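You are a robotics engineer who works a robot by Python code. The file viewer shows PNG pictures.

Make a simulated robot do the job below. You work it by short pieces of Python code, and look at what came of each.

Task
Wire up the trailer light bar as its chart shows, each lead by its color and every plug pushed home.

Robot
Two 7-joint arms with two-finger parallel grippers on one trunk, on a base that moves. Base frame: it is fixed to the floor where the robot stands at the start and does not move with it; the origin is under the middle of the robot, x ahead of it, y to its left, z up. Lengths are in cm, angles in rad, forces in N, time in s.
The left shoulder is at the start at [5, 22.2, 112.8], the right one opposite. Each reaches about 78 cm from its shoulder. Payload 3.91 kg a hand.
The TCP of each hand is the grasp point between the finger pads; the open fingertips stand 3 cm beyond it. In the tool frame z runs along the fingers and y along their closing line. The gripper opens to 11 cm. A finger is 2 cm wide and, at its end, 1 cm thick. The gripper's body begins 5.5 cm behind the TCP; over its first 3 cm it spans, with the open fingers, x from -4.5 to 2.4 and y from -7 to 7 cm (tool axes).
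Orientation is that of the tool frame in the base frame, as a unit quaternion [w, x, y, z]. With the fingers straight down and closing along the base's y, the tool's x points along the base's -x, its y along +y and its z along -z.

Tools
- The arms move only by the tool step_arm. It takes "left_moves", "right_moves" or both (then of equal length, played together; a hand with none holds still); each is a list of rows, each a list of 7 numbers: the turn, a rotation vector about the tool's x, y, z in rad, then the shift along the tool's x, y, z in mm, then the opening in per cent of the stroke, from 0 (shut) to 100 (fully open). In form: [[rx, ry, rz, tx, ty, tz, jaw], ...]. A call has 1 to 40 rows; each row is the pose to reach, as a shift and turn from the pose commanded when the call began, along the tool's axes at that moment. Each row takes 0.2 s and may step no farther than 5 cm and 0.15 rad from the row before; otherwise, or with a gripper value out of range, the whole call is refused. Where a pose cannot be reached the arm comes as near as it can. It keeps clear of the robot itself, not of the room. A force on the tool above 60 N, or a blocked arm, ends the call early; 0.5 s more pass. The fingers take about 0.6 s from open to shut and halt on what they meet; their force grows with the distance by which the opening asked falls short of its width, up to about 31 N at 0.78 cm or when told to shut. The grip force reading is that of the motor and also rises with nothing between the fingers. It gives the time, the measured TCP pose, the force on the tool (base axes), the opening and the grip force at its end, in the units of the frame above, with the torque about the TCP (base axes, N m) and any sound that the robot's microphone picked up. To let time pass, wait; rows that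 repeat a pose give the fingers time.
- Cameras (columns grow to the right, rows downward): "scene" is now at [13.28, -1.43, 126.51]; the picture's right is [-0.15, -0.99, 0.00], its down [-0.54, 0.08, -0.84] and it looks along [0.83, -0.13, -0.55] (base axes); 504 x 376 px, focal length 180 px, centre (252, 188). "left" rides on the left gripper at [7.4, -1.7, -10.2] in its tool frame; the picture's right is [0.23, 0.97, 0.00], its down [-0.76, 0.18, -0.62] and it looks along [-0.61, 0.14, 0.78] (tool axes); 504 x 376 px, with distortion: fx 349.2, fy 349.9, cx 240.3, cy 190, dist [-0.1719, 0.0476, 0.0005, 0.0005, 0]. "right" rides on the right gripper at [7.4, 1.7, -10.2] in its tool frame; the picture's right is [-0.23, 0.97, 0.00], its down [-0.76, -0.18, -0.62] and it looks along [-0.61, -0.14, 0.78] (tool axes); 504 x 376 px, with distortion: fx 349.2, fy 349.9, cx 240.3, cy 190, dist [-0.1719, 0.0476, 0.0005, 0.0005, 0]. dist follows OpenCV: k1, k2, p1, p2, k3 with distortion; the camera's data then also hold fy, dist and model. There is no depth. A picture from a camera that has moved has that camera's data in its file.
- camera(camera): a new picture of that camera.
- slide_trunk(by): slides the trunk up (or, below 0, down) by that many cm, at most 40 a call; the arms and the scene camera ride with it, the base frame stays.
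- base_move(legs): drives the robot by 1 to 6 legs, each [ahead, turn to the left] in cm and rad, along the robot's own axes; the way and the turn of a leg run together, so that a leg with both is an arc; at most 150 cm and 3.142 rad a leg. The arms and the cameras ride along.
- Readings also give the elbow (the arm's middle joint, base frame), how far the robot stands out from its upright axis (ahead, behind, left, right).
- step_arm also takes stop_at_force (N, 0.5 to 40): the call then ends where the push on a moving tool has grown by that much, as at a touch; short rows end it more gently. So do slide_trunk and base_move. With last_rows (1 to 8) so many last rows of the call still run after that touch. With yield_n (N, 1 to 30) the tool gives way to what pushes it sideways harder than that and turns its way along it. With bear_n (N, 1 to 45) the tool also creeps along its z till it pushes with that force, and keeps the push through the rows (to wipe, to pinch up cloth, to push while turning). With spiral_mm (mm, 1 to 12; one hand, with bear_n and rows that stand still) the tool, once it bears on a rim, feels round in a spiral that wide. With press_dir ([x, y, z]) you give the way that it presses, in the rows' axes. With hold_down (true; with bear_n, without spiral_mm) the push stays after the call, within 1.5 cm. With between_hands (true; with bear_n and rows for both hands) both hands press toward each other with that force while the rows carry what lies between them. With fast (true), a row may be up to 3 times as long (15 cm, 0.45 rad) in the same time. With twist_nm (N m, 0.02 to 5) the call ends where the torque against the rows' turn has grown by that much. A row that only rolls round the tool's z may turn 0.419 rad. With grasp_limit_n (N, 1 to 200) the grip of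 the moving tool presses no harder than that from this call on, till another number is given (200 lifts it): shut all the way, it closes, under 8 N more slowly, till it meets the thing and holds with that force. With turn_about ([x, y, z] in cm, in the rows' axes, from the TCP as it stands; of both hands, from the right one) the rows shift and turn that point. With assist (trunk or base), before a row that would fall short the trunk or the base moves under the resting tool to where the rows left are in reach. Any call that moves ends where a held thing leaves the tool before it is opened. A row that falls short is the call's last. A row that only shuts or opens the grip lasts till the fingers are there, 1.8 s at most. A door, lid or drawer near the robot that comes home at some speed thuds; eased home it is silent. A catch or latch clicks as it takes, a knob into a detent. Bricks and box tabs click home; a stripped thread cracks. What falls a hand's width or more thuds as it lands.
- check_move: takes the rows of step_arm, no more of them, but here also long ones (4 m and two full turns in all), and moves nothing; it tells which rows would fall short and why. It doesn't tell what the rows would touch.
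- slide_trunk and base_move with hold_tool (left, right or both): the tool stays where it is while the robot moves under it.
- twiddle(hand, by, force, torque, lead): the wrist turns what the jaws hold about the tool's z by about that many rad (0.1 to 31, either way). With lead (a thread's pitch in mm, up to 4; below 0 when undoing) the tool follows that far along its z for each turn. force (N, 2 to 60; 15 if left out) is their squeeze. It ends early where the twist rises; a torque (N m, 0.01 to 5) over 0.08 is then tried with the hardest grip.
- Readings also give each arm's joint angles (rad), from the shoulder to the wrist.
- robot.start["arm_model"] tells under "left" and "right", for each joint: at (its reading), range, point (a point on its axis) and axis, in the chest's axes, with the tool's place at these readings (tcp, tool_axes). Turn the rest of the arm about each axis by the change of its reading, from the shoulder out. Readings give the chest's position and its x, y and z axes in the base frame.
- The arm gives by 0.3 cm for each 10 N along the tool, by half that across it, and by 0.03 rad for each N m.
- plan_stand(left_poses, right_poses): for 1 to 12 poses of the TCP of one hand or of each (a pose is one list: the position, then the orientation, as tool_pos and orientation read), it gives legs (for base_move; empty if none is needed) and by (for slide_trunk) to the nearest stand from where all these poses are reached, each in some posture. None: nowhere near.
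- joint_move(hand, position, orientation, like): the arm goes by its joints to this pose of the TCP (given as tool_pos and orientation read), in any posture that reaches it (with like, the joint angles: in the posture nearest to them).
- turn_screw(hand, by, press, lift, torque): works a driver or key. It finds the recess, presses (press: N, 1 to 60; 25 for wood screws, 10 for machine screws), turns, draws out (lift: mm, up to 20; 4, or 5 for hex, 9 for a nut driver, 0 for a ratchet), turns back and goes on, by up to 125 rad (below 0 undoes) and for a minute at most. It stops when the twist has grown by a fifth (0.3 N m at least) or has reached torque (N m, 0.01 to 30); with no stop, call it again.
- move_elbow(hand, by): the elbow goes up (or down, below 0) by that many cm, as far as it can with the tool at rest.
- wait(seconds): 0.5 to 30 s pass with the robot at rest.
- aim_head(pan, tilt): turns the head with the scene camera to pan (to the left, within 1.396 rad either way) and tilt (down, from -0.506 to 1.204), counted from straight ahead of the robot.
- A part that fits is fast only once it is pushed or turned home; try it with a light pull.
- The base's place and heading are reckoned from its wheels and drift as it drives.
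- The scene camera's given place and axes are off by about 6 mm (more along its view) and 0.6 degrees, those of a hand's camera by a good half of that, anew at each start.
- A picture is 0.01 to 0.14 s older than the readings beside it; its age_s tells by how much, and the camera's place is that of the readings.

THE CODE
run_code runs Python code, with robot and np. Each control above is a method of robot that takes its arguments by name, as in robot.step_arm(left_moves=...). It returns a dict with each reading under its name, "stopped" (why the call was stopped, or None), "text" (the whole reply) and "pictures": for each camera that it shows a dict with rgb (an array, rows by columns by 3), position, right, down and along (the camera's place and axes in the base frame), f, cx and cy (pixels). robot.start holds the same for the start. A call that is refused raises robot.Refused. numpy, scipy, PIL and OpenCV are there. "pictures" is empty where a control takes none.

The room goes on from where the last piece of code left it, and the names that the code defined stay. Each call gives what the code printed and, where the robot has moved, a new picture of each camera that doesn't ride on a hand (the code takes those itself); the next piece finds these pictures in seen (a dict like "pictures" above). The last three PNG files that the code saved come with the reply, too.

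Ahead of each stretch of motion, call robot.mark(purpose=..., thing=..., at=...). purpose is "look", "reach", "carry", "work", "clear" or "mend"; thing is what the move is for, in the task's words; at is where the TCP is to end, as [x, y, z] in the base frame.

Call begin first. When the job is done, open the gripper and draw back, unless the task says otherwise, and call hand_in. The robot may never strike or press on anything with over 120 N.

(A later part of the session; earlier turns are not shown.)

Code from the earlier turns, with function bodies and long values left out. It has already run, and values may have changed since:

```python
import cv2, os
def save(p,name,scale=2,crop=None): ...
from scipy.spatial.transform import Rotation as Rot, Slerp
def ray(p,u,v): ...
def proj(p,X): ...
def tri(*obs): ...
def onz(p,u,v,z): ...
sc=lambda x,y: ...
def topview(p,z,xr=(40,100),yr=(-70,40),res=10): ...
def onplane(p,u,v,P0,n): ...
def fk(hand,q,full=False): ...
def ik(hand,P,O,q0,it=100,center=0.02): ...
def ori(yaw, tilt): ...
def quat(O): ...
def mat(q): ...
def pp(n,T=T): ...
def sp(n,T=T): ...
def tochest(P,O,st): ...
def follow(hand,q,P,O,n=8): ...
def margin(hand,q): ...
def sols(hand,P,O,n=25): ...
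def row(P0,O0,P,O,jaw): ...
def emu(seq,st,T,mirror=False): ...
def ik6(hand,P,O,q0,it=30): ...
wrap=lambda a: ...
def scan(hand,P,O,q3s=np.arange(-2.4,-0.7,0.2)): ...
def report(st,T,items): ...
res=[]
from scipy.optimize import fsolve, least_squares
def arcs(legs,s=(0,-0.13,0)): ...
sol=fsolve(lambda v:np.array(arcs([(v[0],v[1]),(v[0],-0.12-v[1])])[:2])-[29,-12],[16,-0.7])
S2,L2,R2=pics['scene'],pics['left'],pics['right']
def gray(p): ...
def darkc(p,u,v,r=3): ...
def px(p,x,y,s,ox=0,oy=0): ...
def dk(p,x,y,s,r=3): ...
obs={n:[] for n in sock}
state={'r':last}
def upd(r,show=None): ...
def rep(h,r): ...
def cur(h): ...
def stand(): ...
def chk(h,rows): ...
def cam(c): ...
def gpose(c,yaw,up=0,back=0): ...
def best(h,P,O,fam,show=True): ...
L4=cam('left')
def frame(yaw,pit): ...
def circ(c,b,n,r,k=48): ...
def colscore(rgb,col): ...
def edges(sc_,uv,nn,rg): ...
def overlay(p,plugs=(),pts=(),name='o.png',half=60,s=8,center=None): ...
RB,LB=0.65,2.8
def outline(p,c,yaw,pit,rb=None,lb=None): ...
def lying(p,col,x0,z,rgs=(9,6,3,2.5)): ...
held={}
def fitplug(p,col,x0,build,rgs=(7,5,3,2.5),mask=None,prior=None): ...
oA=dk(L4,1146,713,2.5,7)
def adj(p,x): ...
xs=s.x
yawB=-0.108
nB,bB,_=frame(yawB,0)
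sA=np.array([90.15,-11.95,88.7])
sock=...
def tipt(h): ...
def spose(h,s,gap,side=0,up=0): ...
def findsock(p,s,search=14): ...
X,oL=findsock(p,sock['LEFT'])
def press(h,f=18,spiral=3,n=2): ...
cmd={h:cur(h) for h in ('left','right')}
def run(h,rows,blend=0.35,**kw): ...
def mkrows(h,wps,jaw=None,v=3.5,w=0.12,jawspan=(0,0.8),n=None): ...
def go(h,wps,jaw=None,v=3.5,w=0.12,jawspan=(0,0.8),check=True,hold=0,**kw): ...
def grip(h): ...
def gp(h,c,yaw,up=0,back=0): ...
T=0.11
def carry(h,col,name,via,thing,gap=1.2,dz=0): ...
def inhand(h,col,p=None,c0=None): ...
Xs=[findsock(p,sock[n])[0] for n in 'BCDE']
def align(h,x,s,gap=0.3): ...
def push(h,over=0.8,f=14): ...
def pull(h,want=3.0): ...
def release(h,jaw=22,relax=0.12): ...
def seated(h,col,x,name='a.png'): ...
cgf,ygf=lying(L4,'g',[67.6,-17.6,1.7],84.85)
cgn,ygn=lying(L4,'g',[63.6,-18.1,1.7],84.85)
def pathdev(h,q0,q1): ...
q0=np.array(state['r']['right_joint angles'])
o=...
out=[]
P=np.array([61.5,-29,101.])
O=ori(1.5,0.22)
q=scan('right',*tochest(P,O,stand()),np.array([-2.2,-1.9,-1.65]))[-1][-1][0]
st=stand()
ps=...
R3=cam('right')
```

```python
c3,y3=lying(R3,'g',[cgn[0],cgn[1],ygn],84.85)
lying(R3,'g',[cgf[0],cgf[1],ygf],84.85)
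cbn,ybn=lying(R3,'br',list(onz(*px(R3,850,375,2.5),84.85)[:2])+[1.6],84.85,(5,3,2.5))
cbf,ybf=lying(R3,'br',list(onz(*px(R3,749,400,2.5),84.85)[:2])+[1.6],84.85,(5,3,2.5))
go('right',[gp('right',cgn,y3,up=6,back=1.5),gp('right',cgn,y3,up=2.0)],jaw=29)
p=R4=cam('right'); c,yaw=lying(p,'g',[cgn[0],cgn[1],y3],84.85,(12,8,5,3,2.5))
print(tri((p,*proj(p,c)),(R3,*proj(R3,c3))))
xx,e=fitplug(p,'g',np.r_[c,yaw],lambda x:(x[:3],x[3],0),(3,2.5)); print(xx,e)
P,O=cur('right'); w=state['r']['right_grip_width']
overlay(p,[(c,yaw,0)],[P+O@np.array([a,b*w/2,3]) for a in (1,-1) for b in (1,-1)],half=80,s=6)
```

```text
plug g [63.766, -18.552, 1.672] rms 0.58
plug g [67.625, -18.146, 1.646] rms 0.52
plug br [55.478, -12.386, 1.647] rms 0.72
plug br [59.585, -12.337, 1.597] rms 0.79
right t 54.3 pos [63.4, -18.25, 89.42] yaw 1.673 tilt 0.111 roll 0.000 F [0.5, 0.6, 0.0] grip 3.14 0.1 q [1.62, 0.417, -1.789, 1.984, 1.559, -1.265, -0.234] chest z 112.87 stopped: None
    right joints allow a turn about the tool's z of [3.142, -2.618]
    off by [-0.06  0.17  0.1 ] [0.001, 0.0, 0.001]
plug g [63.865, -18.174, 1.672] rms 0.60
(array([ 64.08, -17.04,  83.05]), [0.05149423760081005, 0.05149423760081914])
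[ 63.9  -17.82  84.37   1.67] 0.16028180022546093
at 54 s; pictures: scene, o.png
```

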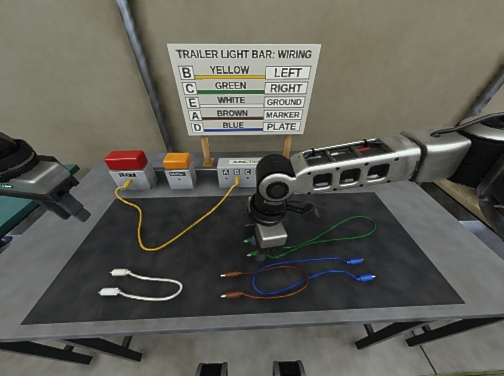

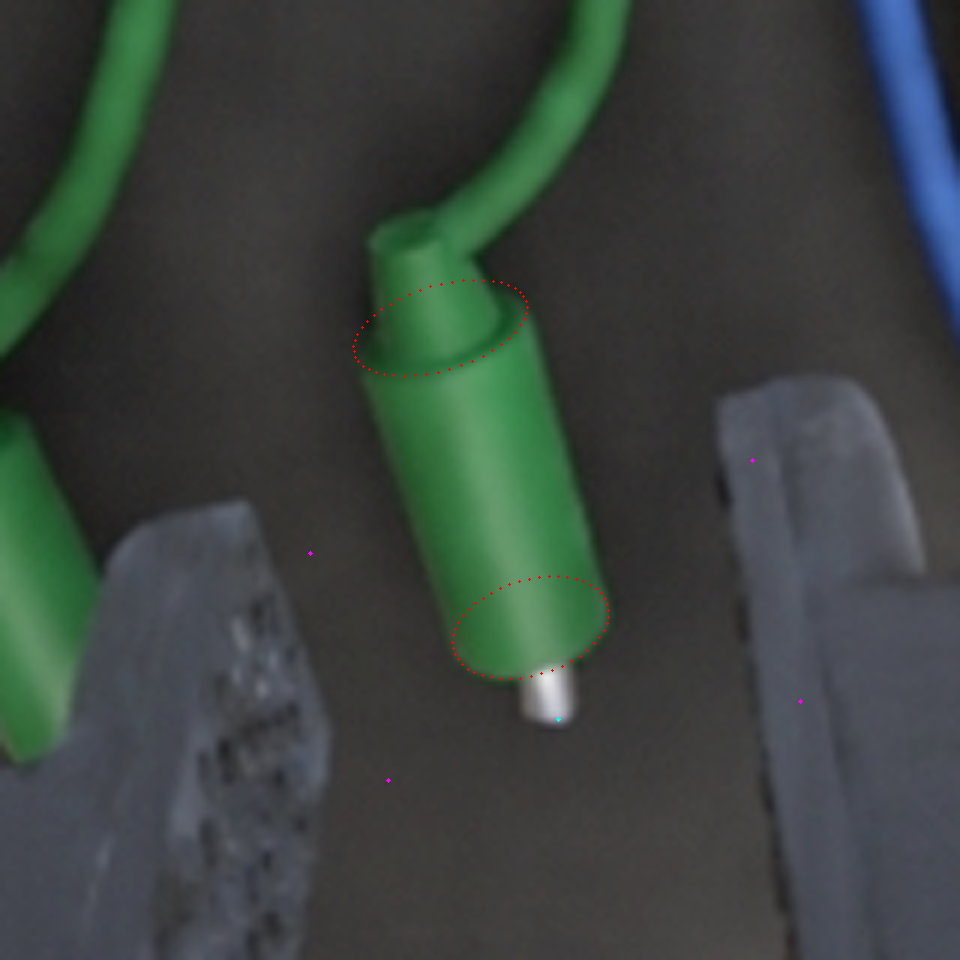

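```python
def nominal(h):
    s=1 if h=='left' else -1; q=dict(L2); q['position']=np.array([7.4,-1.72*s,-10.2]); q['right']=np.array([0.2266*s,0.974,0]); q['along']=np.array([-0.6068,0.1411*s,0.7823]); q['down']=np.cross(q['along'],q['right']); return q
NL,NR=nominal('left'),nominal('right')
cu=proj(R4,c); ox,oy=int(np.clip(cu[0]-80,0,344)),int(np.clip(cu[1]-80,0,216))
fo=[('left',11.0,1,-1,px(NL,276,236,2.5)),('left',11.0,1,1,px(NL,925,378,2.5)),('left',11.0,-1,1,px(NL,880,459,2.5)),
    ('left',3.1,1,1,px(NL,712,328,2.5)),('left',3.1,-1,1,px(NL,679,415,2.5)),('left',3.1,1,-1,px(NL,521,282,2.5)),
    ('right',11.0,1,1,px(NR,906,216,2.5)),('right',11.0,1,-1,px(NR,262,358,2.5)),('right',11.0,-1,-1,px(NR,307,438,2.5)),
    ('right',3.14,1,1,px(NR,717,400,6,ox,oy)),('right',3.14,1,-1,px(NR,249,500,6,ox,oy)),('right',3.14,-1,-1,px(NR,331,722,6,ox,oy))]
so=[('left',0,-1,px(NL,317,714,2.5)),('left',1,-1,px(NL,24,656,2.5)),('left',0,1,px(NL,990,801,2.5)),('left',1,1,px(NL,1194,817,2.5)),('right',0,1,px(NR,845,666,2.5)),('right',1,1,px(NR,1148,609,2.5)),('right',0,-1,px(NR,179,757,2.5))]
names=list(sock); wo=[]
for n in obs:
    for ob in obs[n][1:]: wo.append(('right' if ob[0] is R2 else 'left',n,ob))
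wo+=[('left','A',oA),('left','LEFT',oL),('left','B',o)]+[('left',n,(o[0],*proj(o[0],X_))) for n,X_ in zip('CDE',Xs[1:])]
wo+=[('right','C',dk(R3,12,521,2.5,4))]
po=[]
for h,pp_,rg in (('left',L2,(4,3,2)),('left',L4,(5,3,2)),('right',R3,(9,5,3,2)),('right',R4,(12,8,5,3,2))):
    for i,(c_,y_) in enumerate(((cgn,ygn),(cgf,ygf))):
        x_,e=fitplug(pp_,'g',np.r_[c_+([0.35,-0.3,0] if h=='right' else 0),y_],lambda x:(x[:3],x[3],0),rg); po.append((h,i,(pp_,*proj(pp_,x_[:3])),np.linalg.norm(x_[:3]-pp_['position']))); print(h,i,x_,round(e,2))
s0=np.array([(sock[n]-sA)@bB for n in names])
def unpack(v): return dict(left=v[:6],right=v[6:12]),v[12:15],v[15:19],v[19:22],v[22:32],v[32:36].reshape(2,2)
def sockpos(line,ss,i):
    a,b,_=frame(line[2],0); X=sA+line[0]*a+ss[i]*b; X[2]=line[1]; return X
def res(v):
    cal,fg,scr,line,ss,pl=unpack(v); r=[]
    for h,w,a,b,ob in fo: r+=list((proj(adj(ob[0],cal[h]),np.array([a*fg[0],b*(w/2+fg[1]),fg[2]]))-ob[1:])/1.2)
    for h,i,b,ob in so: r+=list((proj(adj(ob[0],cal[h]),np.array([scr[0],b*scr[2+i],scr[1]]))-ob[1:])/1.0)
    for h,n,ob in wo:
        X=sockpos(line,ss,names.index(n)); d=np.linalg.norm(X-ob[0]['position']); r+=list((proj(adj(ob[0],cal[h]),X)-ob[1:])/np.hypot(1.2,0.12*350/d))
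    for h,i,ob,d in po:
        X=np.r_[pl[i],84.85]; q=adj(ob[0],cal[h]); r+=list((proj(q,X)-ob[1:])/np.hypot(1.0,0.1*350/d)); r.append((np.linalg.norm(X-q['position'])-d)/(0.15*(d/16)**2))
    for h in cal: r+=list(cal[h][:3]/0.008)+list(cal[h][3:]/0.35)
    r+=list((fg-[1,0,3])/[0.08,0.08,0.05])
    return np.array(r)
v0=np.r_[np.zeros(12),1,0,3,2,-6,2,4,0,88.7,yawB,s0,cgn[:2],cgf[:2]]
sol=least_squares(res,v0,loss='soft_l1'); cal,fg,scr,line,ss,pl=unpack(sol.x)
print({h:np.round(cal[h],4).tolist() for h in cal},fg,scr,np.round(line,4).tolist(),dict(zip(names,np.round(ss,2).tolist())),pl); print(np.round(sol.fun,1))
```

```text
Traceback (most recent call last):
  File "code35", line 14, in <module>
    wo+=[('left','A',oA),('left','LEFT',oL),('left','B',o)]+[('left',n,(o[0],*proj(o[0],X_))) for n,X_ in zip('CDE',Xs[1:])]
                                                                        ~^^^
KeyError: 0
at 54 s; pictures: none, as the robot has not moved
```

```python
def mounted(h,P,O):
    q=dict(NL if h=='left' else NR)
    q['position']=P+O@q['position']
    for k in ('right','down','along'): q[k]=O@q[k]
    return q
pB=mounted('left',np.array([85.33,-15.95,91.11]),ori(-0.108,0.07))
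wo+=[('left','A',oA),('left','LEFT',oL)]+[('left',n,(pB,*proj(pB,X_))) for n,X_ in zip('BCDE',Xs)]
wo+=[('right','C',dk(R3,12,521,2.5,4))]
po=[]
for h,pp_,rg in (('left',L2,(4,3,2)),('left',L4,(5,3,2)),('right',R3,(9,5,3,2)),('right',R4,(12,8,5,3,2))):
    for i,(c_,y_) in enumerate(((cgn,ygn),(cgf,ygf))):
        x_,e=fitplug(pp_,'g',np.r_[c_+(np.array([0.35,-0.3,0]) if h=='right' else 0),y_],lambda x:(x[:3],x[3],0),rg); po.append((h,i,(pp_,*proj(pp_,x_[:3])),np.linalg.norm(x_[:3]-pp_['position']))); print(h,i,x_,round(e,2))
s0=np.array([(sock[n]-sA)@bB for n in names])
def unpack(v): return dict(left=v[:6],right=v[6:12]),v[12:15],v[15:19],v[19:22],v[22:32],v[32:36].reshape(2,2)
def sockpos(line,ss,i):
    a,b,_=frame(line[2],0); X=sA+line[0]*a+ss[i]*b; X[2]=line[1]; return X
def res(v):
    cal,fg,scr,line,ss,pl=unpack(v); r=[]
    for h,w,a,b,ob in fo: r+=list((proj(adj(ob[0],cal[h]),np.array([a*fg[0],b*(w/2+fg[1]),fg[2]]))-ob[1:])/1.2)
    for h,i,b,ob in so: r+=list((proj(adj(ob[0],cal[h]),np.array([scr[0],b*scr[2+i],scr[1]]))-ob[1:])/1.0)
    for h,n,ob in wo:
        X=sockpos(line,ss,names.index(n)); d=np.linalg.norm(X-ob[0]['position']); r+=list((proj(adj(ob[0],cal[h]),X)-ob[1:])/np.hypot(1.2,0.12*350/d))
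    for h,i,ob,d in po:
        X=np.r_[pl[i],84.85]; q=adj(ob[0],cal[h]); r+=list((proj(q,X)-ob[1:])/np.hypot(1.0,0.1*350/d)); r.append((np.linalg.norm(X-q['position'])-d)/(0.15*(d/16)**2))
    for h in cal: r+=list(cal[h][:3]/0.008)+list(cal[h][3:]/0.35)
    r+=list((fg-[1,0,3])/[0.08,0.08,0.05])
    return np.array(r)
v0=np.r_[np.zeros(12),1,0,3,2,-6,2,4,0,88.7,yawB,s0,cgn[:2],cgf[:2]]
sol=least_squares(res,v0); sol=least_squares(res,sol.x,loss='soft_l1'); cal,fg,scr,line,ss,pl=unpack(sol.x)
print({h:np.round(cal[h],4).tolist() for h in cal},fg,scr,np.round(line,4).tolist(),dict(zip(names,np.round(ss,2).tolist())),pl); print(np.round(sol.fun,1))
```

```text
left 0 [ 63.71 -17.87  84.53   1.65] 0.22
left 1 [ 68.03 -17.55  83.27   1.67] 0.15
left 0 [ 63.43 -17.91  84.87   1.66] 0.31
left 1 [ 67.35 -17.81  84.72   1.66] 0.4
right 0 [ 64.07 -17.1   83.23   1.67] 0.17
right 1 [ 68.36 -16.27  82.8    1.68] 0.16
right 0 [ 63.9  -17.82  84.39   1.67] 0.15
right 1 [ 68.07 -17.21  84.04   1.67] 0.37
{'left': [0.0012, 0.0048, -0.0072, -0.0987, -0.1225, 0.0629], 'right': [-0.0027, 0.0006, 0.0046, 0.3297, 0.1845, 0.0347]} [0.95 0.12 2.91] [ 2.3  -6.59  2.56  4.65] [-0.1254, 88.506, -0.0996] {'LEFT': 31.84, 'MARKER': 16.02, 'A': 0.2, 'B': -3.46, 'C': -7.09, 'D': -10.7, 'E': -14.31, 'GROUND': -25.56, 'PLATE': -35.08, 'RIGHT': -47.12} [[ 63.52 -17.84]
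 [ 67.46 -17.46]]
[ 1.   0.2 -0.8 -0.6 -0.3 -0.1  0.5 -0.3  0.7  0.8 -0.9  0.8 -0.3 -0.1
  0.8 -0.9  0.4  0.2  0.4 -0.3 -0.   0.2 -0.5 -0.3  0.7 -0.2 -1.6  0.1
  0.6 -0.1 -0.8 -0.1  0.2  0.  -0.4  0.4 -0.  -0.3 -0.   0.2  0.3  0.1
  0.1 -0.4  0.1  0.  -0.1 -0.  -0.4 -0.1 -0.  -0.   0.  -0.2 -0.  -0.1
  0.1 -0.2 -0.  -0.1 -0.  -0.  -0.  -0.  -0.5 -0.   0.  -0.  -0.   0.
 -0.1  0.  -0.1  0.1 -0.1  0.1 -0.   1.   0.6 -0.2 -0.4  0.3 -0.3 -1.3
  0.3  0.2 -0.5  0.3  0.4 -1.4  0.1  0.7 -2.7 -0.2  0.5 -3.3  0.1 -0.3
 -2.5  0.2 -0.1 -4.5  0.1  0.6 -0.9 -0.3 -0.3  0.2 -0.3  0.1  0.6  0.9
  0.5  0.1 -0.6  1.5 -1.7]
at 54 s; pictures: none, as the robot has not moved
```

```python
po_=po
def res2(v):
    r=res(v); n0=2*(len(fo)+len(so)+len(wo))
    for k in range(len(po)): r[n0+3*k+2]*=0.15
    return np.r_[r,(v[20]-88.58)/0.08]
sol=least_squares(res2,sol.x,loss='soft_l1'); cal,fg,scr,line,ss,pl=unpack(sol.x)
print({h:np.round(cal[h],4).tolist() for h in cal},fg,np.round(line,4).tolist(),pl)
sock={n:sockpos(line,ss,i) for i,n in enumerate(names)}; sA0=sA; sA=sock['A'].copy(); yawB=float(line[2]); nB,bB,_=frame(yawB,0); print(sock)
def cam(c):
    p=robot.camera(camera=c)['pictures'][c]; return adj(p,cal[c] if c in cal else xs)
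YOFF={'left':0.0,'right':0.0}
p=cam('right'); c,yaw=lying(p,'g',[pl[0,0],pl[0,1],yaw],84.85)
xx,e=fitplug(p,'g',np.r_[c[:2],yaw,0.65,2.8],lambda x:(np.array([x[0],x[1],84.85]),x[2],0,x[3],x[4]),(3,2.5)); print(np.round(xx,3).tolist(),e)
P,O=gp('right',c,yaw); print(P)
P0,O0=cmd['right']
rows=[row(P0,O0,P+[0,0,u],O,29) for u in (1.5,1.0,0.55,0.25,0.1,0,-0.1,-0.2,-0.3,-0.4,-0.5)]
r=run('right',rows,stop_at_force=2.5)
```

```text
{'left': [0.0013, 0.0046, -0.0071, -0.0979, -0.1475, 0.1722], 'right': [-0.0025, 0.001, 0.0043, 0.3238, 0.1593, 0.1499]} [0.94 0.1  2.94] [-0.2163, 88.5393, -0.0993] [[ 63.54 -17.86]
 [ 67.45 -17.47]]
{'LEFT': array([93.09, 19.74, 88.54]), 'MARKER': array([91.51,  3.93, 88.54]), 'A': array([ 89.95, -11.73,  88.54]), 'B': array([ 89.59, -15.39,  88.54]), 'C': array([ 89.23, -18.99,  88.54]), 'D': array([ 88.88, -22.52,  88.54]), 'E': array([ 88.52, -26.08,  88.54]), 'GROUND': array([ 87.4 , -37.39,  88.54]), 'PLATE': array([ 86.46, -46.83,  88.54]), 'RIGHT': array([ 85.27, -58.77,  88.54])}
plug g [63.551, -17.853, 1.669] rms 0.58
[63.535, -17.806, 1.668, 0.627, 2.723] 0.14567609521288247
[ 63.6  -18.32  87.32]
right t 56.6 pos [63.66, -18.47, 87.3] yaw 1.673 tilt 0.111 roll 0.000 F [0.7, 0.8, 0.5] grip 3.14 0.1 q [1.576, 0.407, -1.829, 1.96, 1.503, -1.225, -0.239] chest z 113.54 stopped: stopped in row 9 (right hand): the force on the tool changed by as much as was asked; the commanded pose now lies on the row's line, as far along as the tool got
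    right joints allow a turn about the tool's z of [3.316, -2.618]
    stopped in row 9 (right hand) the force on the tool changed by as much as was asked; the commanded pose now lies on the row's line, as far along as the tool got
at 57 s; pictures: scene
```

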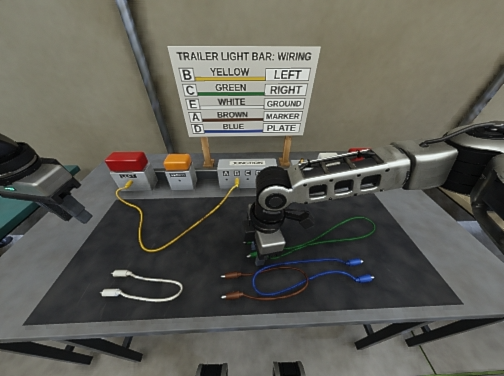

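```python
DIM={'left':(0.643,2.77),'right':(0.627,2.72)}; hz={}
def use(h):
    global RB,LB
    RB,LB=DIM[h]
def inhand(h,col,p=None,c0=None):
    use(h)
    p=p or cam(h); P,O=cur(h); yaw=wrap(np.arctan2(O[1,1],O[0,1])-np.pi/2); tl=np.arcsin(-O[2,0])
    ct=(held[h][0] if c0 is None else O.T@(c0-P)).copy()
    if c0 is not None: ct[1]=0; hz[h]=ct[2]
    x0=np.r_[P+O@ct,yaw,tl-T]; sg=-1 if h=='left' else 1; w=state['r'][h+'_grip_width']
    box=np.array([P+O@np.array([a,sg*b,z]) for a in (1,-1) for b in (w/2,w/2+1) for z in (3,-3)])
    hull=cv2.convexHull(proj(p,box).T.astype(np.float32))
    mask=lambda uv:np.array([cv2.pointPolygonTest(hull,(float(u),float(v)),True)<-1 for u,v in uv])*1.0
    x,e=fitplug(p,col,x0,lambda x:(x[:3],x[3],x[4]),(6,4,3,2.5),mask,lambda x:[0.3*wrap(x[3]-yaw)/0.01,0.3*((O.T@(x[:3]-P))[1])/0.1,0.3*((O.T@(x[:3]-P))[2]-hz[h])/0.02,0.3*(x[4]-(tl-T))/0.01])
    held[h]=(O.T@(x[:3]-P),0.0)
    print('in hand',held[h][0],'dyaw %.3f pitch %.3f rms %.2f'%(wrap(x[3]-yaw),x[4],e),'centre',x[:3],'tip',x[:3]+2.4*frame(x[3],x[4])[0])
    return p,x
grip('right')
p,x=inhand('right','g',c0=c)
P,O=cur('right')
p,x,X,o=carry('right','g','RIGHT',lambda Pe:[(P+[0.3,-0.5,4.5],O),(Pe-5*nB+4*bB+[0,0,1.5],ori(yawB+0.2,T))],'green lead plug to the RIGHT lamp')
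save(p,'r.png',2)
```

```text
right t 57.2 pos [63.7, -18.26, 87.31] yaw 1.673 tilt 0.111 roll 0.000 F [-0.3, 0.8, -0.9] grip 1.16 31.1 q [1.576, 0.403, -1.827, 1.958, 1.503, -1.225, -0.237] chest z 113.54 stopped: None
    left_mean force [-0.07, -0.11, 0.1]
    right_mean force [-0.01, -0.32, -0.05]
    right joints allow a turn about the tool's z of [3.316, -2.618]
    off by [0.04 0.21 0.01] [0.0, 0.0, 0.0]
in hand [-0.11  0.13  2.49] dyaw 0.008 pitch 0.035 rms 0.24 centre [ 63.53 -17.89  84.85] tip [ 63.27 -15.51  84.93]
right t 61.7 pos [81.11, -57.86, 90.92] yaw -0.100 tilt 0.108 roll -0.005 F [-0.1, -0.4, 0.7] grip 1.17 31.3 q [1.604, 0.826, -1.785, 1.03, 1.667, -1.314, 0.175] chest z 113.57 stopped: None
    right joints allow a turn about the tool's z of [2.793, -3.142]
    off by [-0.25 -0.   -0.08] [-0.004, 0.002, -0.001]
in hand [-0.22 -0.03  2.49] dyaw 0.011 pitch 0.001 rms 0.28 centre [ 81.59 -57.95  88.47] tip [ 83.98 -58.17  88.47]
socket px 241.7 205.2 radius 0.296 on plane [ 85.26 -58.84  88.35] at height [ 85.07 -58.78  88.54] expected [ 85.27 -58.77  88.54]
at 62 s; pictures: scene, o.png, r.png
```

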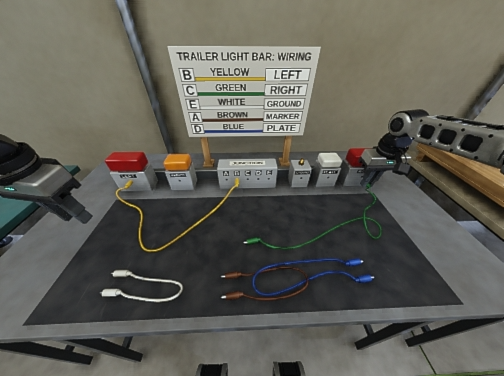

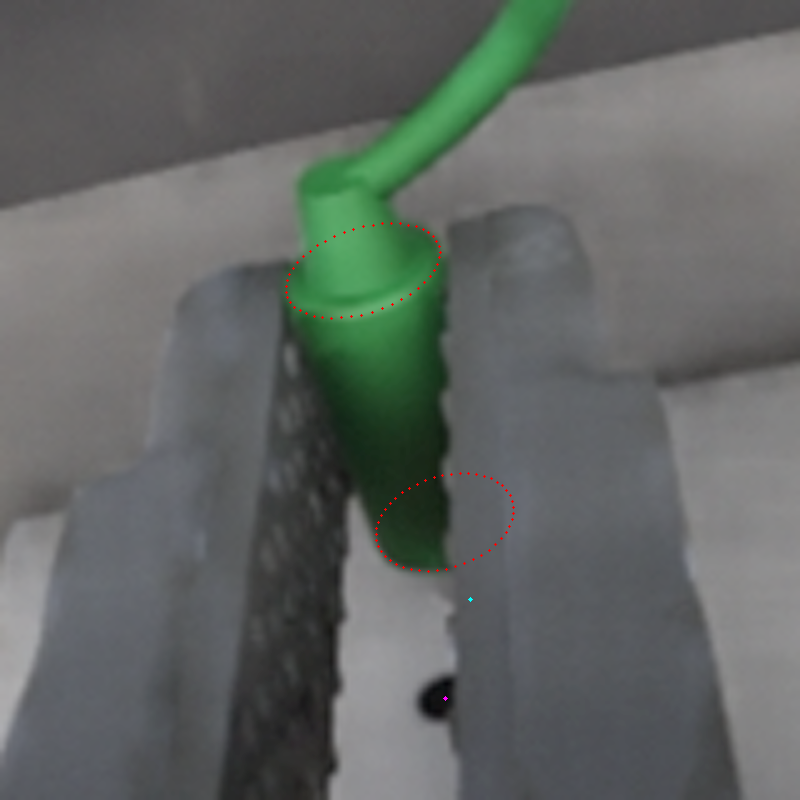

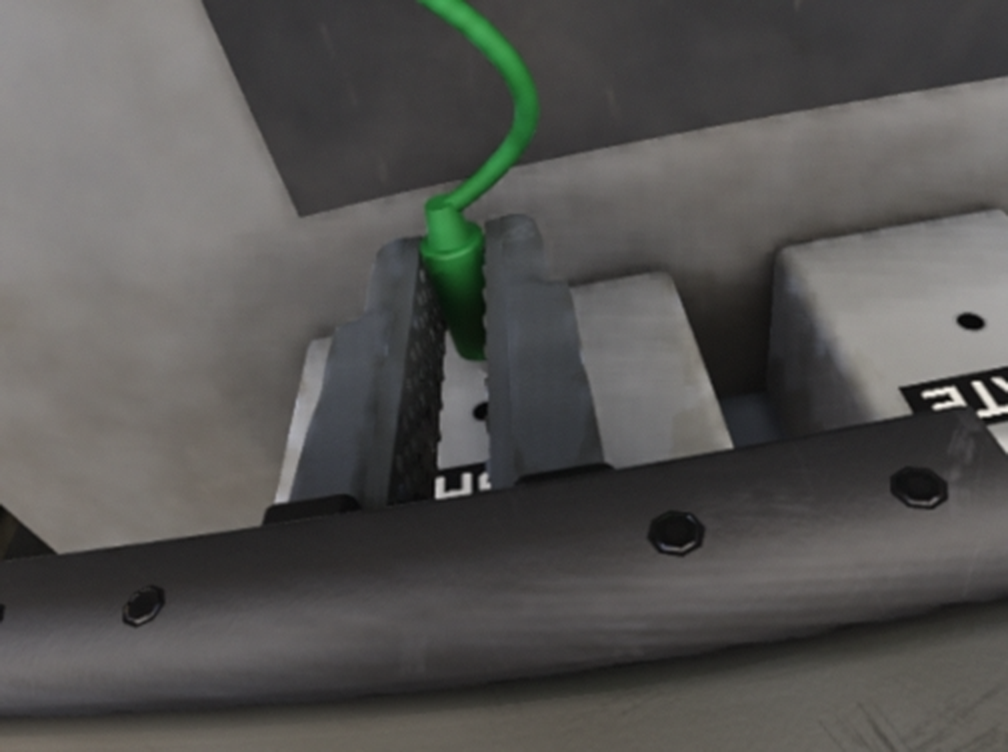

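```python
def align(h,x,s,gap=0.3):
    P,O=cur(h); tip=x[:3]+2.4*frame(x[3],x[4])[0]; tt=O.T@(tip-P); On=ori(yawB,T+0.025)
    state['home']=(s+1.0*nB-On@tt,On)
    return go(h,[(s-gap*nB-On@tt,On)],v=1.0,check=False)
findsock(p,sock['PLATE'])
s=np.array([85.13,-58.76,88.5])
align('right',x,s)
robot.mark(purpose='work',thing='green lead plug into the RIGHT lamp socket',at=[float(a) for a in state['home'][0]])
r=push('right')
p,x=inhand('right','g'); overlay(p,[(x[:3],x[3],x[4])],[s],half=80,s=5)
```

```text
socket px 484.9 160.4 radius 0.314 on plane [ 86.46 -46.77  88.33] at height [ 86.23 -46.92  88.54] expected [ 86.46 -46.83  88.54]
right t 62.5 pos [81.83, -58.42, 90.77] yaw -0.102 tilt 0.132 roll 0.005 F [0.3, -0.1, 0.1] grip 1.17 30.9 q [1.593, 0.82, -1.772, 0.993, 1.67, -1.293, 0.148] chest z 113.57 stopped: None
    right joints allow a turn about the tool's z of [2.793, -3.142]
    off by [-0.06  0.01 -0.1 ] [0.005, 0.003, -0.003]
right t 64.6 pos [83.4, -58.57, 90.78] yaw -0.102 tilt 0.116 roll 0.004 F [-10.3, 2.2, -0.8] grip 1.16 31.3 q [1.574, 0.731, -1.752, 0.833, 1.691, -1.323, 0.073] chest z 113.57 stopped: None
    right joints allow a turn about the tool's z of [2.967, -2.967]
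    heard snap
    off by [-0.42  0.06 -0.14] [0.004, 0.018, -0.002]
from home: in 0.21 side 0.01 up -0.09 force -10.467346169218706 heard snap
in hand [-0.39 -0.12  2.48] dyaw 0.023 pitch 0.063 rms 0.32 centre [ 84.06 -58.75  88.36] tip [ 86.45 -58.94  88.51]
at 65 s; pictures: scene, o.png
```

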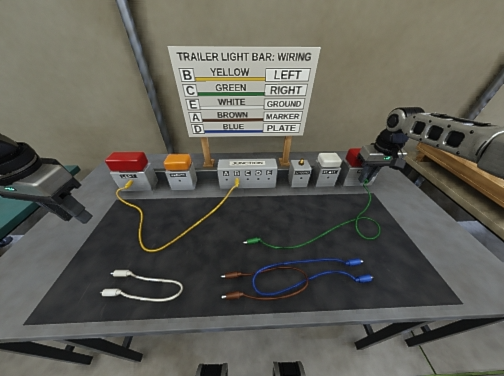

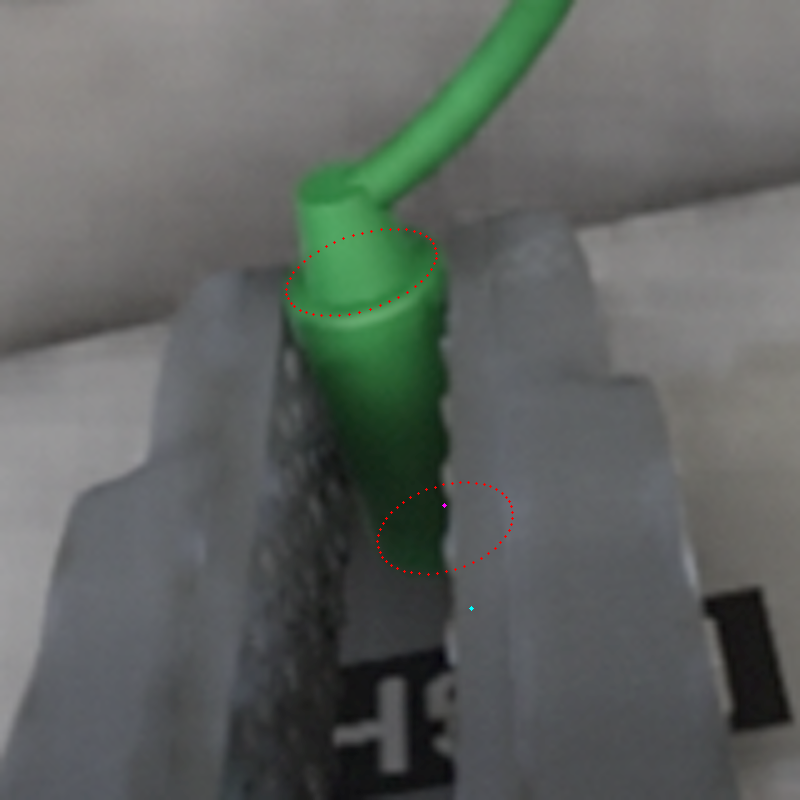

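```python
def scenefit(col,c,yaw):
    p=cam('scene'); sc_=colscore(p['rgb'],col); u,v=proj(p,c); print('scene px',u,v,'score',sc_[int(round(v)),int(round(u))])
cgf=np.r_[pl[1],84.85]; ygf=1.67; scenefit('g',cgf,ygf)
f,dd=pull('right')
assert f>1.2 and dd>-0.25
P,O=cur('right')
robot.mark(purpose='clear',thing='green lead plug in the RIGHT lamp',at=[float(a) for a in P-1.5*nB+[0,0,3]])
release('right'); seated('right','g',x)
Pg,Og=gp('right',cgf,ygf,up=2.0)
robot.mark(purpose='reach',thing='second green lead plug',at=[float(a) for a in gp('right',cgf,ygf)[0]])
go('right',[(P-1.2*nB+[0,0,3],ori(yawB,T+0.03)),(P-6*nB+5*bB+[0,0,4.5],ori(yawB+0.25,T)),(Pg+[0.7,-2,3],ori(ygf-0.05,T)),(Pg,Og)],jaw=29,v=4)
p=cam('right'); c,yaw=lying(p,'g',[cgf[0],cgf[1],ygf],84.85,(12,8,5,3,2.5))
overlay(p,[(c,yaw,0)],half=80,s=4)
```

```text
scene px 251.96858803002024 240.81027172625807 score 60.0
right t 65.5 pos [83.36, -58.55, 90.74] yaw -0.104 tilt 0.132 roll 0.003 F [2.7, -2.1, -3.8] grip 1.16 31.4 q [1.578, 0.754, -1.754, 0.878, 1.677, -1.304, 0.101] chest z 113.58 stopped: None
    left_mean force [-0.1, 0.13, -0.01]
    right_mean force [1.92, -1.3, -2.89]
    right joints allow a turn about the tool's z of [2.793, -2.967]
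    off by [ 0.12 -0.01 -0.16] [0.001, 0.002, -0.004]
moved -0.04 pull force 2.0
right t 66.3 pos [83.42, -58.59, 90.91] yaw -0.104 tilt 0.132 roll 0.003 F [0.1, 0.3, 0.3] grip 2.48 0.2 q [1.578, 0.752, -1.751, 0.874, 1.679, -1.306, 0.098] chest z 113.63 stopped: None
    right joints allow a turn about the tool's z of [2.793, -2.967]
    off by [ 0.06 -0.04  0.01] [0.001, 0.002, -0.004]
seated [83.915, -58.656, 88.605, -0.089, 0.036] rms 0.19 front [ 85.31 -58.78  88.66] gap -0.04
right t 70.5 pos [67.41, -17.85, 89.43] yaw 1.667 tilt 0.106 roll -0.001 F [0.2, 0.5, -0.4] grip 3.05 0.1 q [1.593, 0.365, -1.77, 1.812, 1.581, -1.279, -0.349] chest z 113.47 stopped: None
    right joints allow a turn about the tool's z of [3.316, -2.618]
    off by [-0.09  0.09  0.11] [-0.004, -0.001, -0.003]
plug g [67.481, -17.405, 1.667] rms 0.20
at 70 s; pictures: scene, a.png, o.png
```

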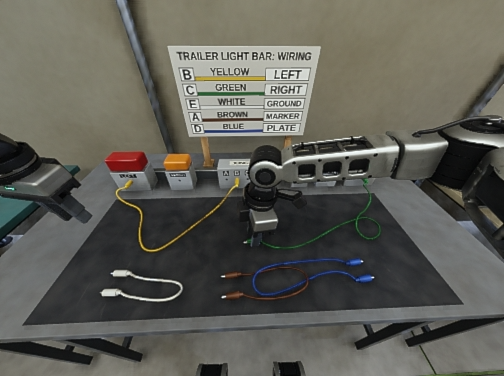

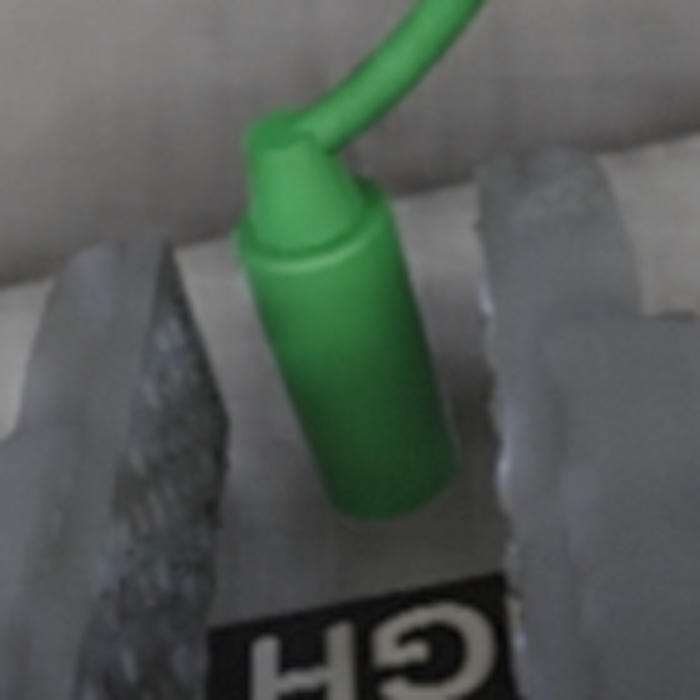

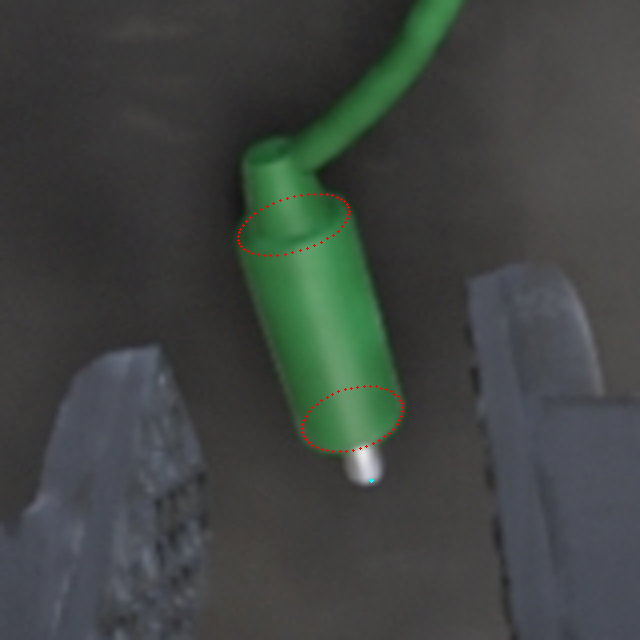

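```python
def gp(h,c,yaw,up=0,back=0):
    a,b,n=frame(yaw,0); return gpose(c-0.3*a,yaw,up,back)
def pick(h,col,c,yaw):
    go(h,[gp(h,c,yaw,up=0.0)],v=1.0); grip(h); return inhand(h,col,c0=c)
def carry(h,col,name,via,thing,gap=1.1,dz=0,side=0.8,v=3.5):
    sg=-1 if h=='left' else 1
    assert 1.0<state['r'][h+'_grip_width']<1.35
    Oe=ori(yawB,T+0.02); Pe=sock[name]-gap*nB+side*sg*bB+[0,0,dz]-Oe@tipt(h)
    robot.mark(purpose='carry',thing=thing,at=[float(a) for a in spose(h,sock[name],0)[0]])
    r=go(h,via(Pe)+[(Pe,Oe)],v=v)
    assert not r['stopped']
    p,x=inhand(h,col); X,o=findsock(p,sock[name])
    overlay(p,[(x[:3],x[3],x[4])],[X],half=110,s=4)
    return p,x,X,o
pick('right','g',c,yaw)
P,O=cur('right')
p,x,X,o=carry('right','g','C',lambda Pe:[(P+[0.5,0,4],O),(Pe-4.5*nB-0.4*bB+[0,0,0.8],ori(yawB+0.12,T))],'green lead plug to junction socket C')
```

```text
right t 71.6 pos [67.47, -17.88, 87.19] yaw 1.666 tilt 0.106 roll -0.001 F [-0.1, 0.0, -0.1] grip 3.06 0.4 q [1.569, 0.358, -1.81, 1.796, 1.55, -1.237, -0.353] chest z 113.5 stopped: None
    right joints allow a turn about the tool's z of [3.316, -2.618]
    off by [-0.07  0.09 -0.13] [-0.004, -0.001, -0.002]
right t 72.2 pos [67.46, -17.92, 87.2] yaw 1.666 tilt 0.116 roll -0.003 F [-0.7, 0.4, 1.2] grip 1.18 31.0 q [1.566, 0.365, -1.808, 1.801, 1.548, -1.23, -0.356] chest z 113.5 stopped: None
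    left_mean force [-0.31, -0.22, -0.03]
    right_mean force [-0.35, -0.14, 0.51]
    right joints allow a turn about the tool's z of [3.316, -2.618]
    off by [-0.05  0.02 -0.07] [0.008, -0.002, -0.001]
in hand [-0.23  0.03  2.39] dyaw 0.005 pitch 0.030 rms 0.30 centre [ 67.39 -17.42  84.85] tip [ 67.15 -15.04  84.92]
right t 76.7 pos [85.26, -17.9, 90.81] yaw -0.100 tilt 0.134 roll 0.003 F [0.3, -0.1, -1.1] grip 1.19 30.8 q [1.59, 0.014, -1.772, 0.942, 1.6, -1.335, 0.916] chest z 113.49 stopped: None
    right joints allow a turn about the tool's z of [2.094, -3.84]
    off by [-0.04 -0.08 -0.02] [0.002, -0.004, -0.001]
in hand [-0.25 -0.04  2.39] dyaw 0.013 pitch 0.029 rms 0.19 centre [ 85.83 -17.99  88.47] tip [ 88.22 -18.2   88.54]
socket px 236.1 203.8 radius 0.306 on plane [ 89.22 -19.07  88.57] at height [ 89.25 -19.08  88.54] expected [ 89.23 -18.99  88.54]
at 77 s; pictures: scene, o.png
```

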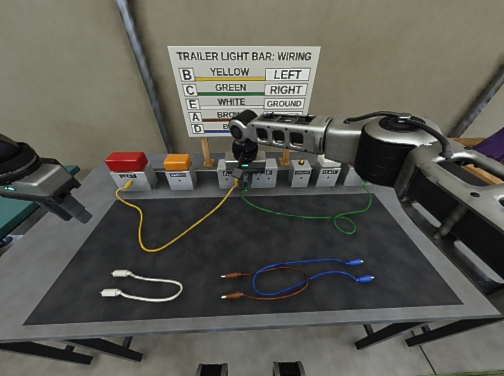

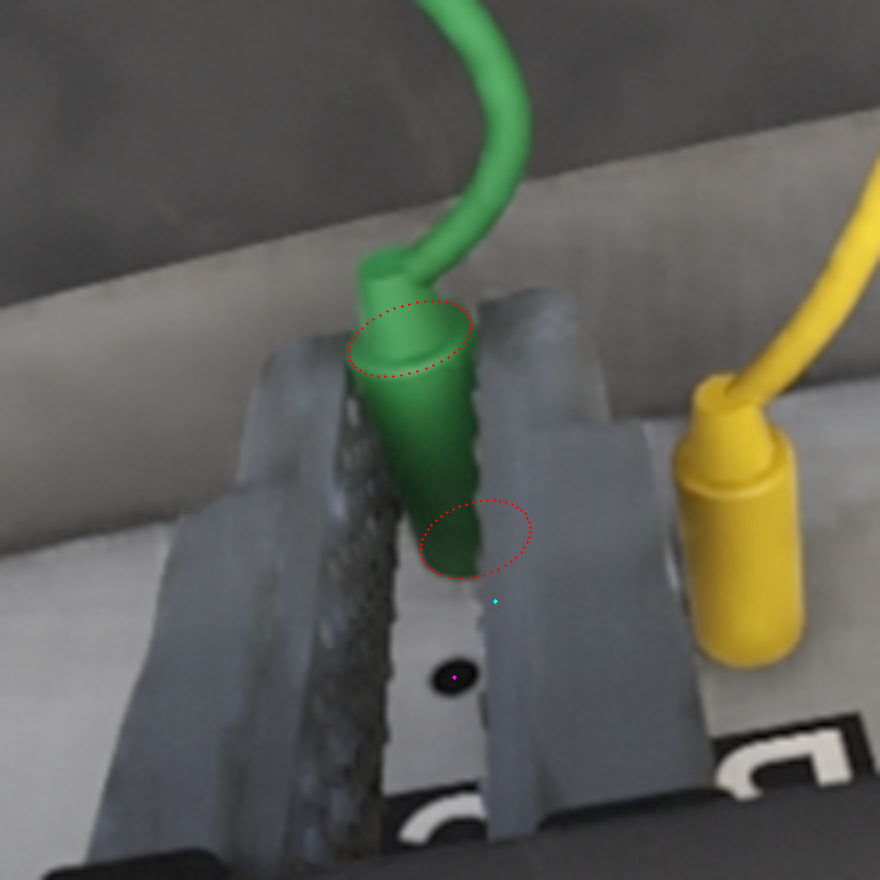

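```python
def insert(h,col,x,s,thing):
    align(h,x,s)
    robot.mark(purpose='work',thing=thing,at=[float(a) for a in state['home'][0]])
    r=push(h); e=(cur(h)[0]-state['home'][0])@nB
    p,x=inhand(h,col); overlay(p,[(x[:3],x[3],x[4])],[s],half=80,s=4)
    assert r.get('heard') and e>-0.3,'not in'
    f,dd=pull(h,3.5)
    assert f>1.2 and dd>-0.3,'pull'
    return x
s=(X+onz(*o,88.52))/2
x=insert('right','g',x,s,'green lead plug into junction socket C')
P,O=cur('right')
robot.mark(purpose='clear',thing='green lead plug in junction socket C',at=[float(a) for a in P-1.2*nB+[0,0,3]])
release('right',20); seated('right','g',x)
R3c=adj(R3,cal['right'])
cbn,ybn=lying(R3c,'br',list(onz(*px(R3c,850,375,2.5),84.85)[:2])+[1.6],84.85,(5,3,2.5))
cbf,ybf=lying(R3c,'br',list(onz(*px(R3c,749,400,2.5),84.85)[:2])+[1.6],84.85,(5,3,2.5))
```

```text
right t 77.6 pos [86.07, -18.64, 90.91] yaw -0.098 tilt 0.134 roll 0.003 F [-0.1, 0.3, -0.5] grip 1.19 31.2 q [1.585, 0.012, -1.765, 0.899, 1.602, -1.339, 0.871] chest z 113.49 stopped: None
    right joints allow a turn about the tool's z of [2.094, -3.84]
    off by [0.08 0.11 0.1 ] [0.003, 0.001, 0.001]
right t 80.2 pos [87.33, -18.76, 90.93] yaw -0.096 tilt 0.124 roll 0.004 F [-1.6, 1.7, 2.8] grip 1.18 31.2 q [1.566, -0.044, -1.745, 0.759, 1.609, -1.356, 0.784] chest z 113.49 stopped: stopped in row 9 (right hand): the force on the tool changed by as much as was asked; the commanded pose now lies on the row's line, as far along as the tool got
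    right joints allow a turn about the tool's z of [2.094, -3.665]
    heard snap
    stopped in row 9 (right hand) the force on the tool changed by as much as was asked; the commanded pose now lies on the row's line, as far along as the tool got
from home: in 0.03 side 0.12 up 0.12 force -1.7606308808342925 heard snap
in hand [-0.23 -0.07  2.4 ] dyaw 0.009 pitch 0.014 rms 0.21 centre [ 87.85 -18.87  88.58] tip [ 90.24 -19.08  88.61]
right t 81.1 pos [87.29, -18.77, 90.9] yaw -0.092 tilt 0.138 roll 0.006 F [1.9, 2.6, 1.4] grip 1.18 30.8 q [1.569, -0.028, -1.747, 0.794, 1.599, -1.342, 0.801] chest z 113.49 stopped: None
    left_mean force [-0.03, -0.28, 0.77]
    right_mean force [2.25, 2.07, 1.96]
    right joints allow a turn about the tool's z of [2.094, -3.665]
    off by [ 0.18 -0.07 -0.09] [0.001, -0.014, 0.004]
moved -0.04 pull force 2.0
right t 81.8 pos [87.34, -18.89, 90.87] yaw -0.096 tilt 0.136 roll 0.001 F [0.7, 0.5, -0.1] grip 2.17 0.0 q [1.567, -0.031, -1.749, 0.787, 1.597, -1.346, 0.803] chest z 113.49 stopped: None
    right joints allow a turn about the tool's z of [2.094, -3.665]
    off by [ 0.11 -0.17 -0.12] [-0.005, -0.012, -0.0]
seated [87.847, -18.943, 88.375, -0.083, 0.06] rms 0.24 front [ 89.24 -19.06  88.46] gap -0.01
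plug br [55.149, -11.777, 1.565] rms 0.61
plug br [59.32, -11.73, 1.559] rms 0.60
at 82 s; pictures: scene, o.png, a.png
```

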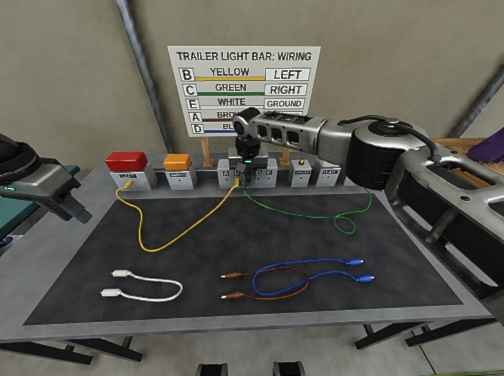

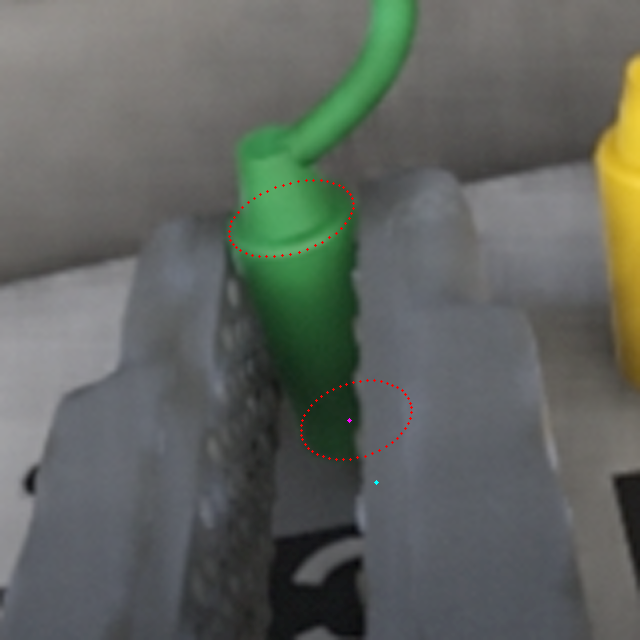

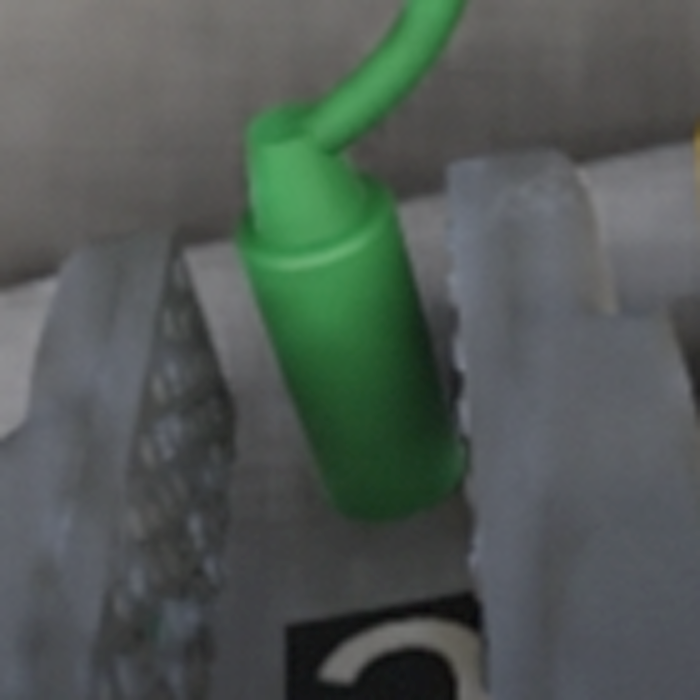

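```python
P,O=cur('right'); ybn=1.6
Pg,Og=gp('right',cbn,ybn,up=2.0)
robot.mark(purpose='reach',thing='brown lead plug',at=[float(a) for a in gp('right',cbn,ybn)[0]])
go('right',[(P-1.0*nB+[0,0,3],ori(yawB,T+0.03)),(P-6*nB+[0,0,4.5],ori(yawB+0.25,T)),(Pg+[1.5,-1,3],ori(ybn-0.05,T)),(Pg,Og)],jaw=29,v=4,jawspan=(0.2,0.8))
p=R5=cam('right'); c,yaw=lying(p,'br',[cbn[0],cbn[1],ybn],84.85,(12,8,5,3,2.5))
cbf,ybf=lying(p,'br',[cbf[0],cbf[1],ybf],84.85,(12,8,5,3,2.5))
overlay(p,[(c,yaw,0)],half=80,s=4); save(p,'r.png',2)
```

```text
right t 86.0 pos [55.1, -12.47, 88.99] yaw 1.599 tilt 0.108 roll -0.002 F [0.7, -0.2, -1.0] grip 3.06 0.1 q [1.581, 0.204, -1.791, 2.145, 1.431, -1.278, 0.236] chest z 113.62 stopped: None
    right joints allow a turn about the tool's z of [2.793, -3.142]
    off by [-0.07 -0.12 -0.33] [-0.002, -0.002, -0.001]
plug br [55.165, -11.472, 1.573] rms 0.24
plug br [59.369, -11.415, 1.588] rms 0.30
at 86 s; pictures: scene, o.png, r.png
```

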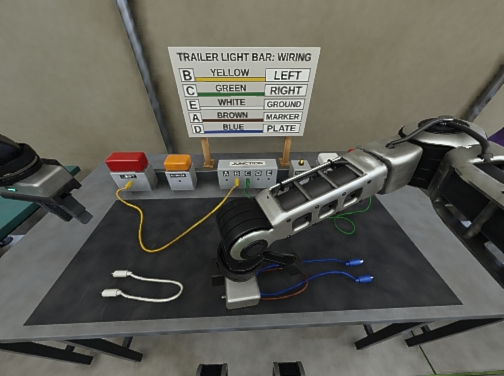

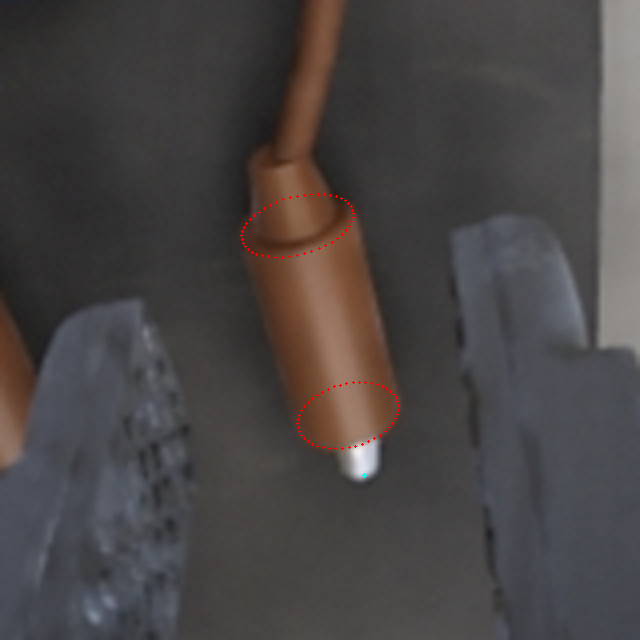

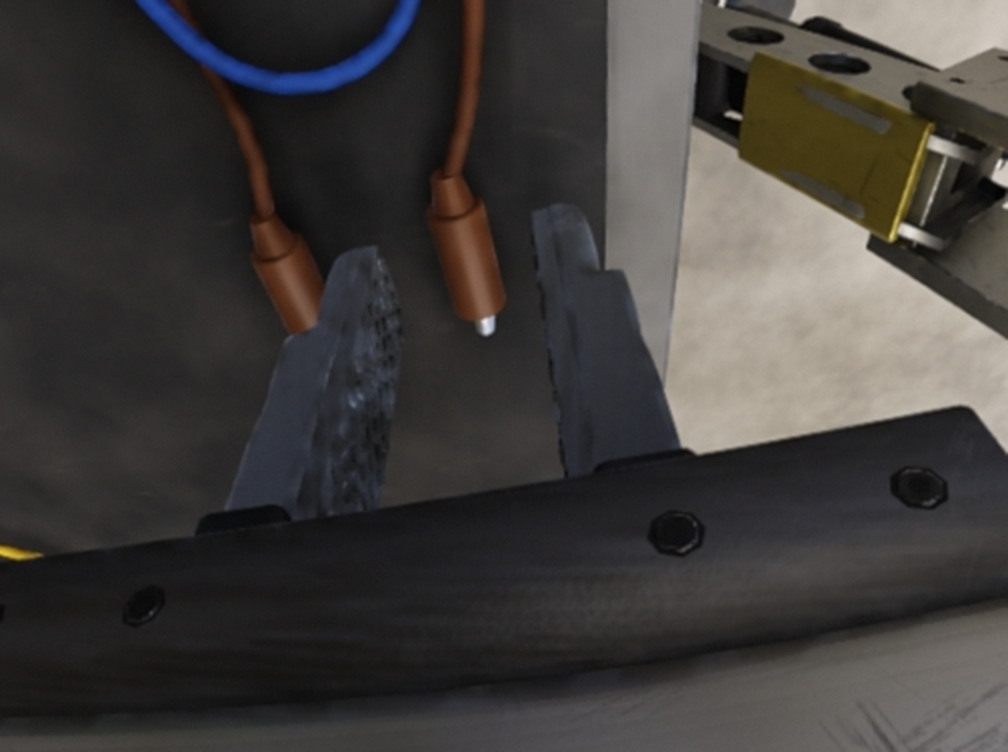

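```python
S2c=adj(S2,xs)
def plen(p,pts,s,ox=0,oy=0,z=84.5):
    X=np.array([onz(*px(p,a,b,s,ox,oy),z) for a,b in pts]); return np.linalg.norm(np.diff(X,axis=0),axis=1).sum(),X
print('brown',plen(S2c,[(280,385),(350,390),(450,368),(550,340),(650,325),(750,330),(820,360),(870,400),(888,450),(865,500),(800,545),(700,580),(600,602),(480,608),(380,600),(295,570)],9,210,230)[0])
print('white',plen(S2c,[(390,818),(420,830),(470,836),(520,842),(540,852),(541,870),(520,890),(480,898),(430,895),(390,885),(358,873)],3)[0])
lb,Xb=plen(S2c,[(1232,285),(1170,258),(1080,252),(950,262),(800,272),(650,290),(520,320),(430,370),(390,440),(405,510),(460,565),(540,572),(650,545),(750,505),(880,438),(1000,388),(1130,362),(1230,378),(1322,438)],9,210,230); print('blue',lb,Xb[[0,7,8,14,18]])
def trial(h,wps):
    P0,O0=cmd[h]; print(robot.check_move(**{h+'_moves':[row(P0,O0,np.array(p,float),o,0) for p,o in wps]})['text'])
for tl in (0.11,0.5):
    trial('right',[([56,-13,93],ori(1.57,T)),([62,-21,112],ori(1.2,tl)),([63,-23,127],ori(1.0,tl)),([70,-19,126],ori(0.9,tl)),([71,-4,119],ori(0.8,tl)),([78,-8,100],ori(0.2,T)),([86,-10.6,91],ori(yawB,T)),([89,-11.6,91],ori(yawB,T))])
```

```text
brown 32.7021117417713
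white 27.579817687364034
blue 50.682910979283335 [[ 58.4  -39.16  84.5 ]
 [ 59.31 -17.53  84.5 ]
 [ 57.75 -16.25  84.5 ]
 [ 56.01 -28.34  84.5 ]
 [ 54.4  -39.25  84.5 ]]
right hand would fall short: row 8 (row 8: joint 2 at its end (1 is at the shoulder); short by 2.0 cm and 0.0 rad; no clear posture reaches the last pose from here; it does with the base 10.0 cm ahead and 0.0 to the left; it does with the tool turned by [0.332, -0.401, 0.035] rad about the base axes; with assist the robot looks for a place from which the rows are in reach)
right hand would fall short: row 8 (row 8: joint 2 at its end (1 is at the shoulder); short by 2.0 cm and 0.0 rad; no clear posture reaches the last pose from here; it does with the base 10.0 cm ahead and 0.0 to the left; it does with the tool turned by [0.332, -0.401, 0.035] rad about the base axes; with assist the robot looks for a place from which the rows are in reach)
at 86 s; pictures: scene
```

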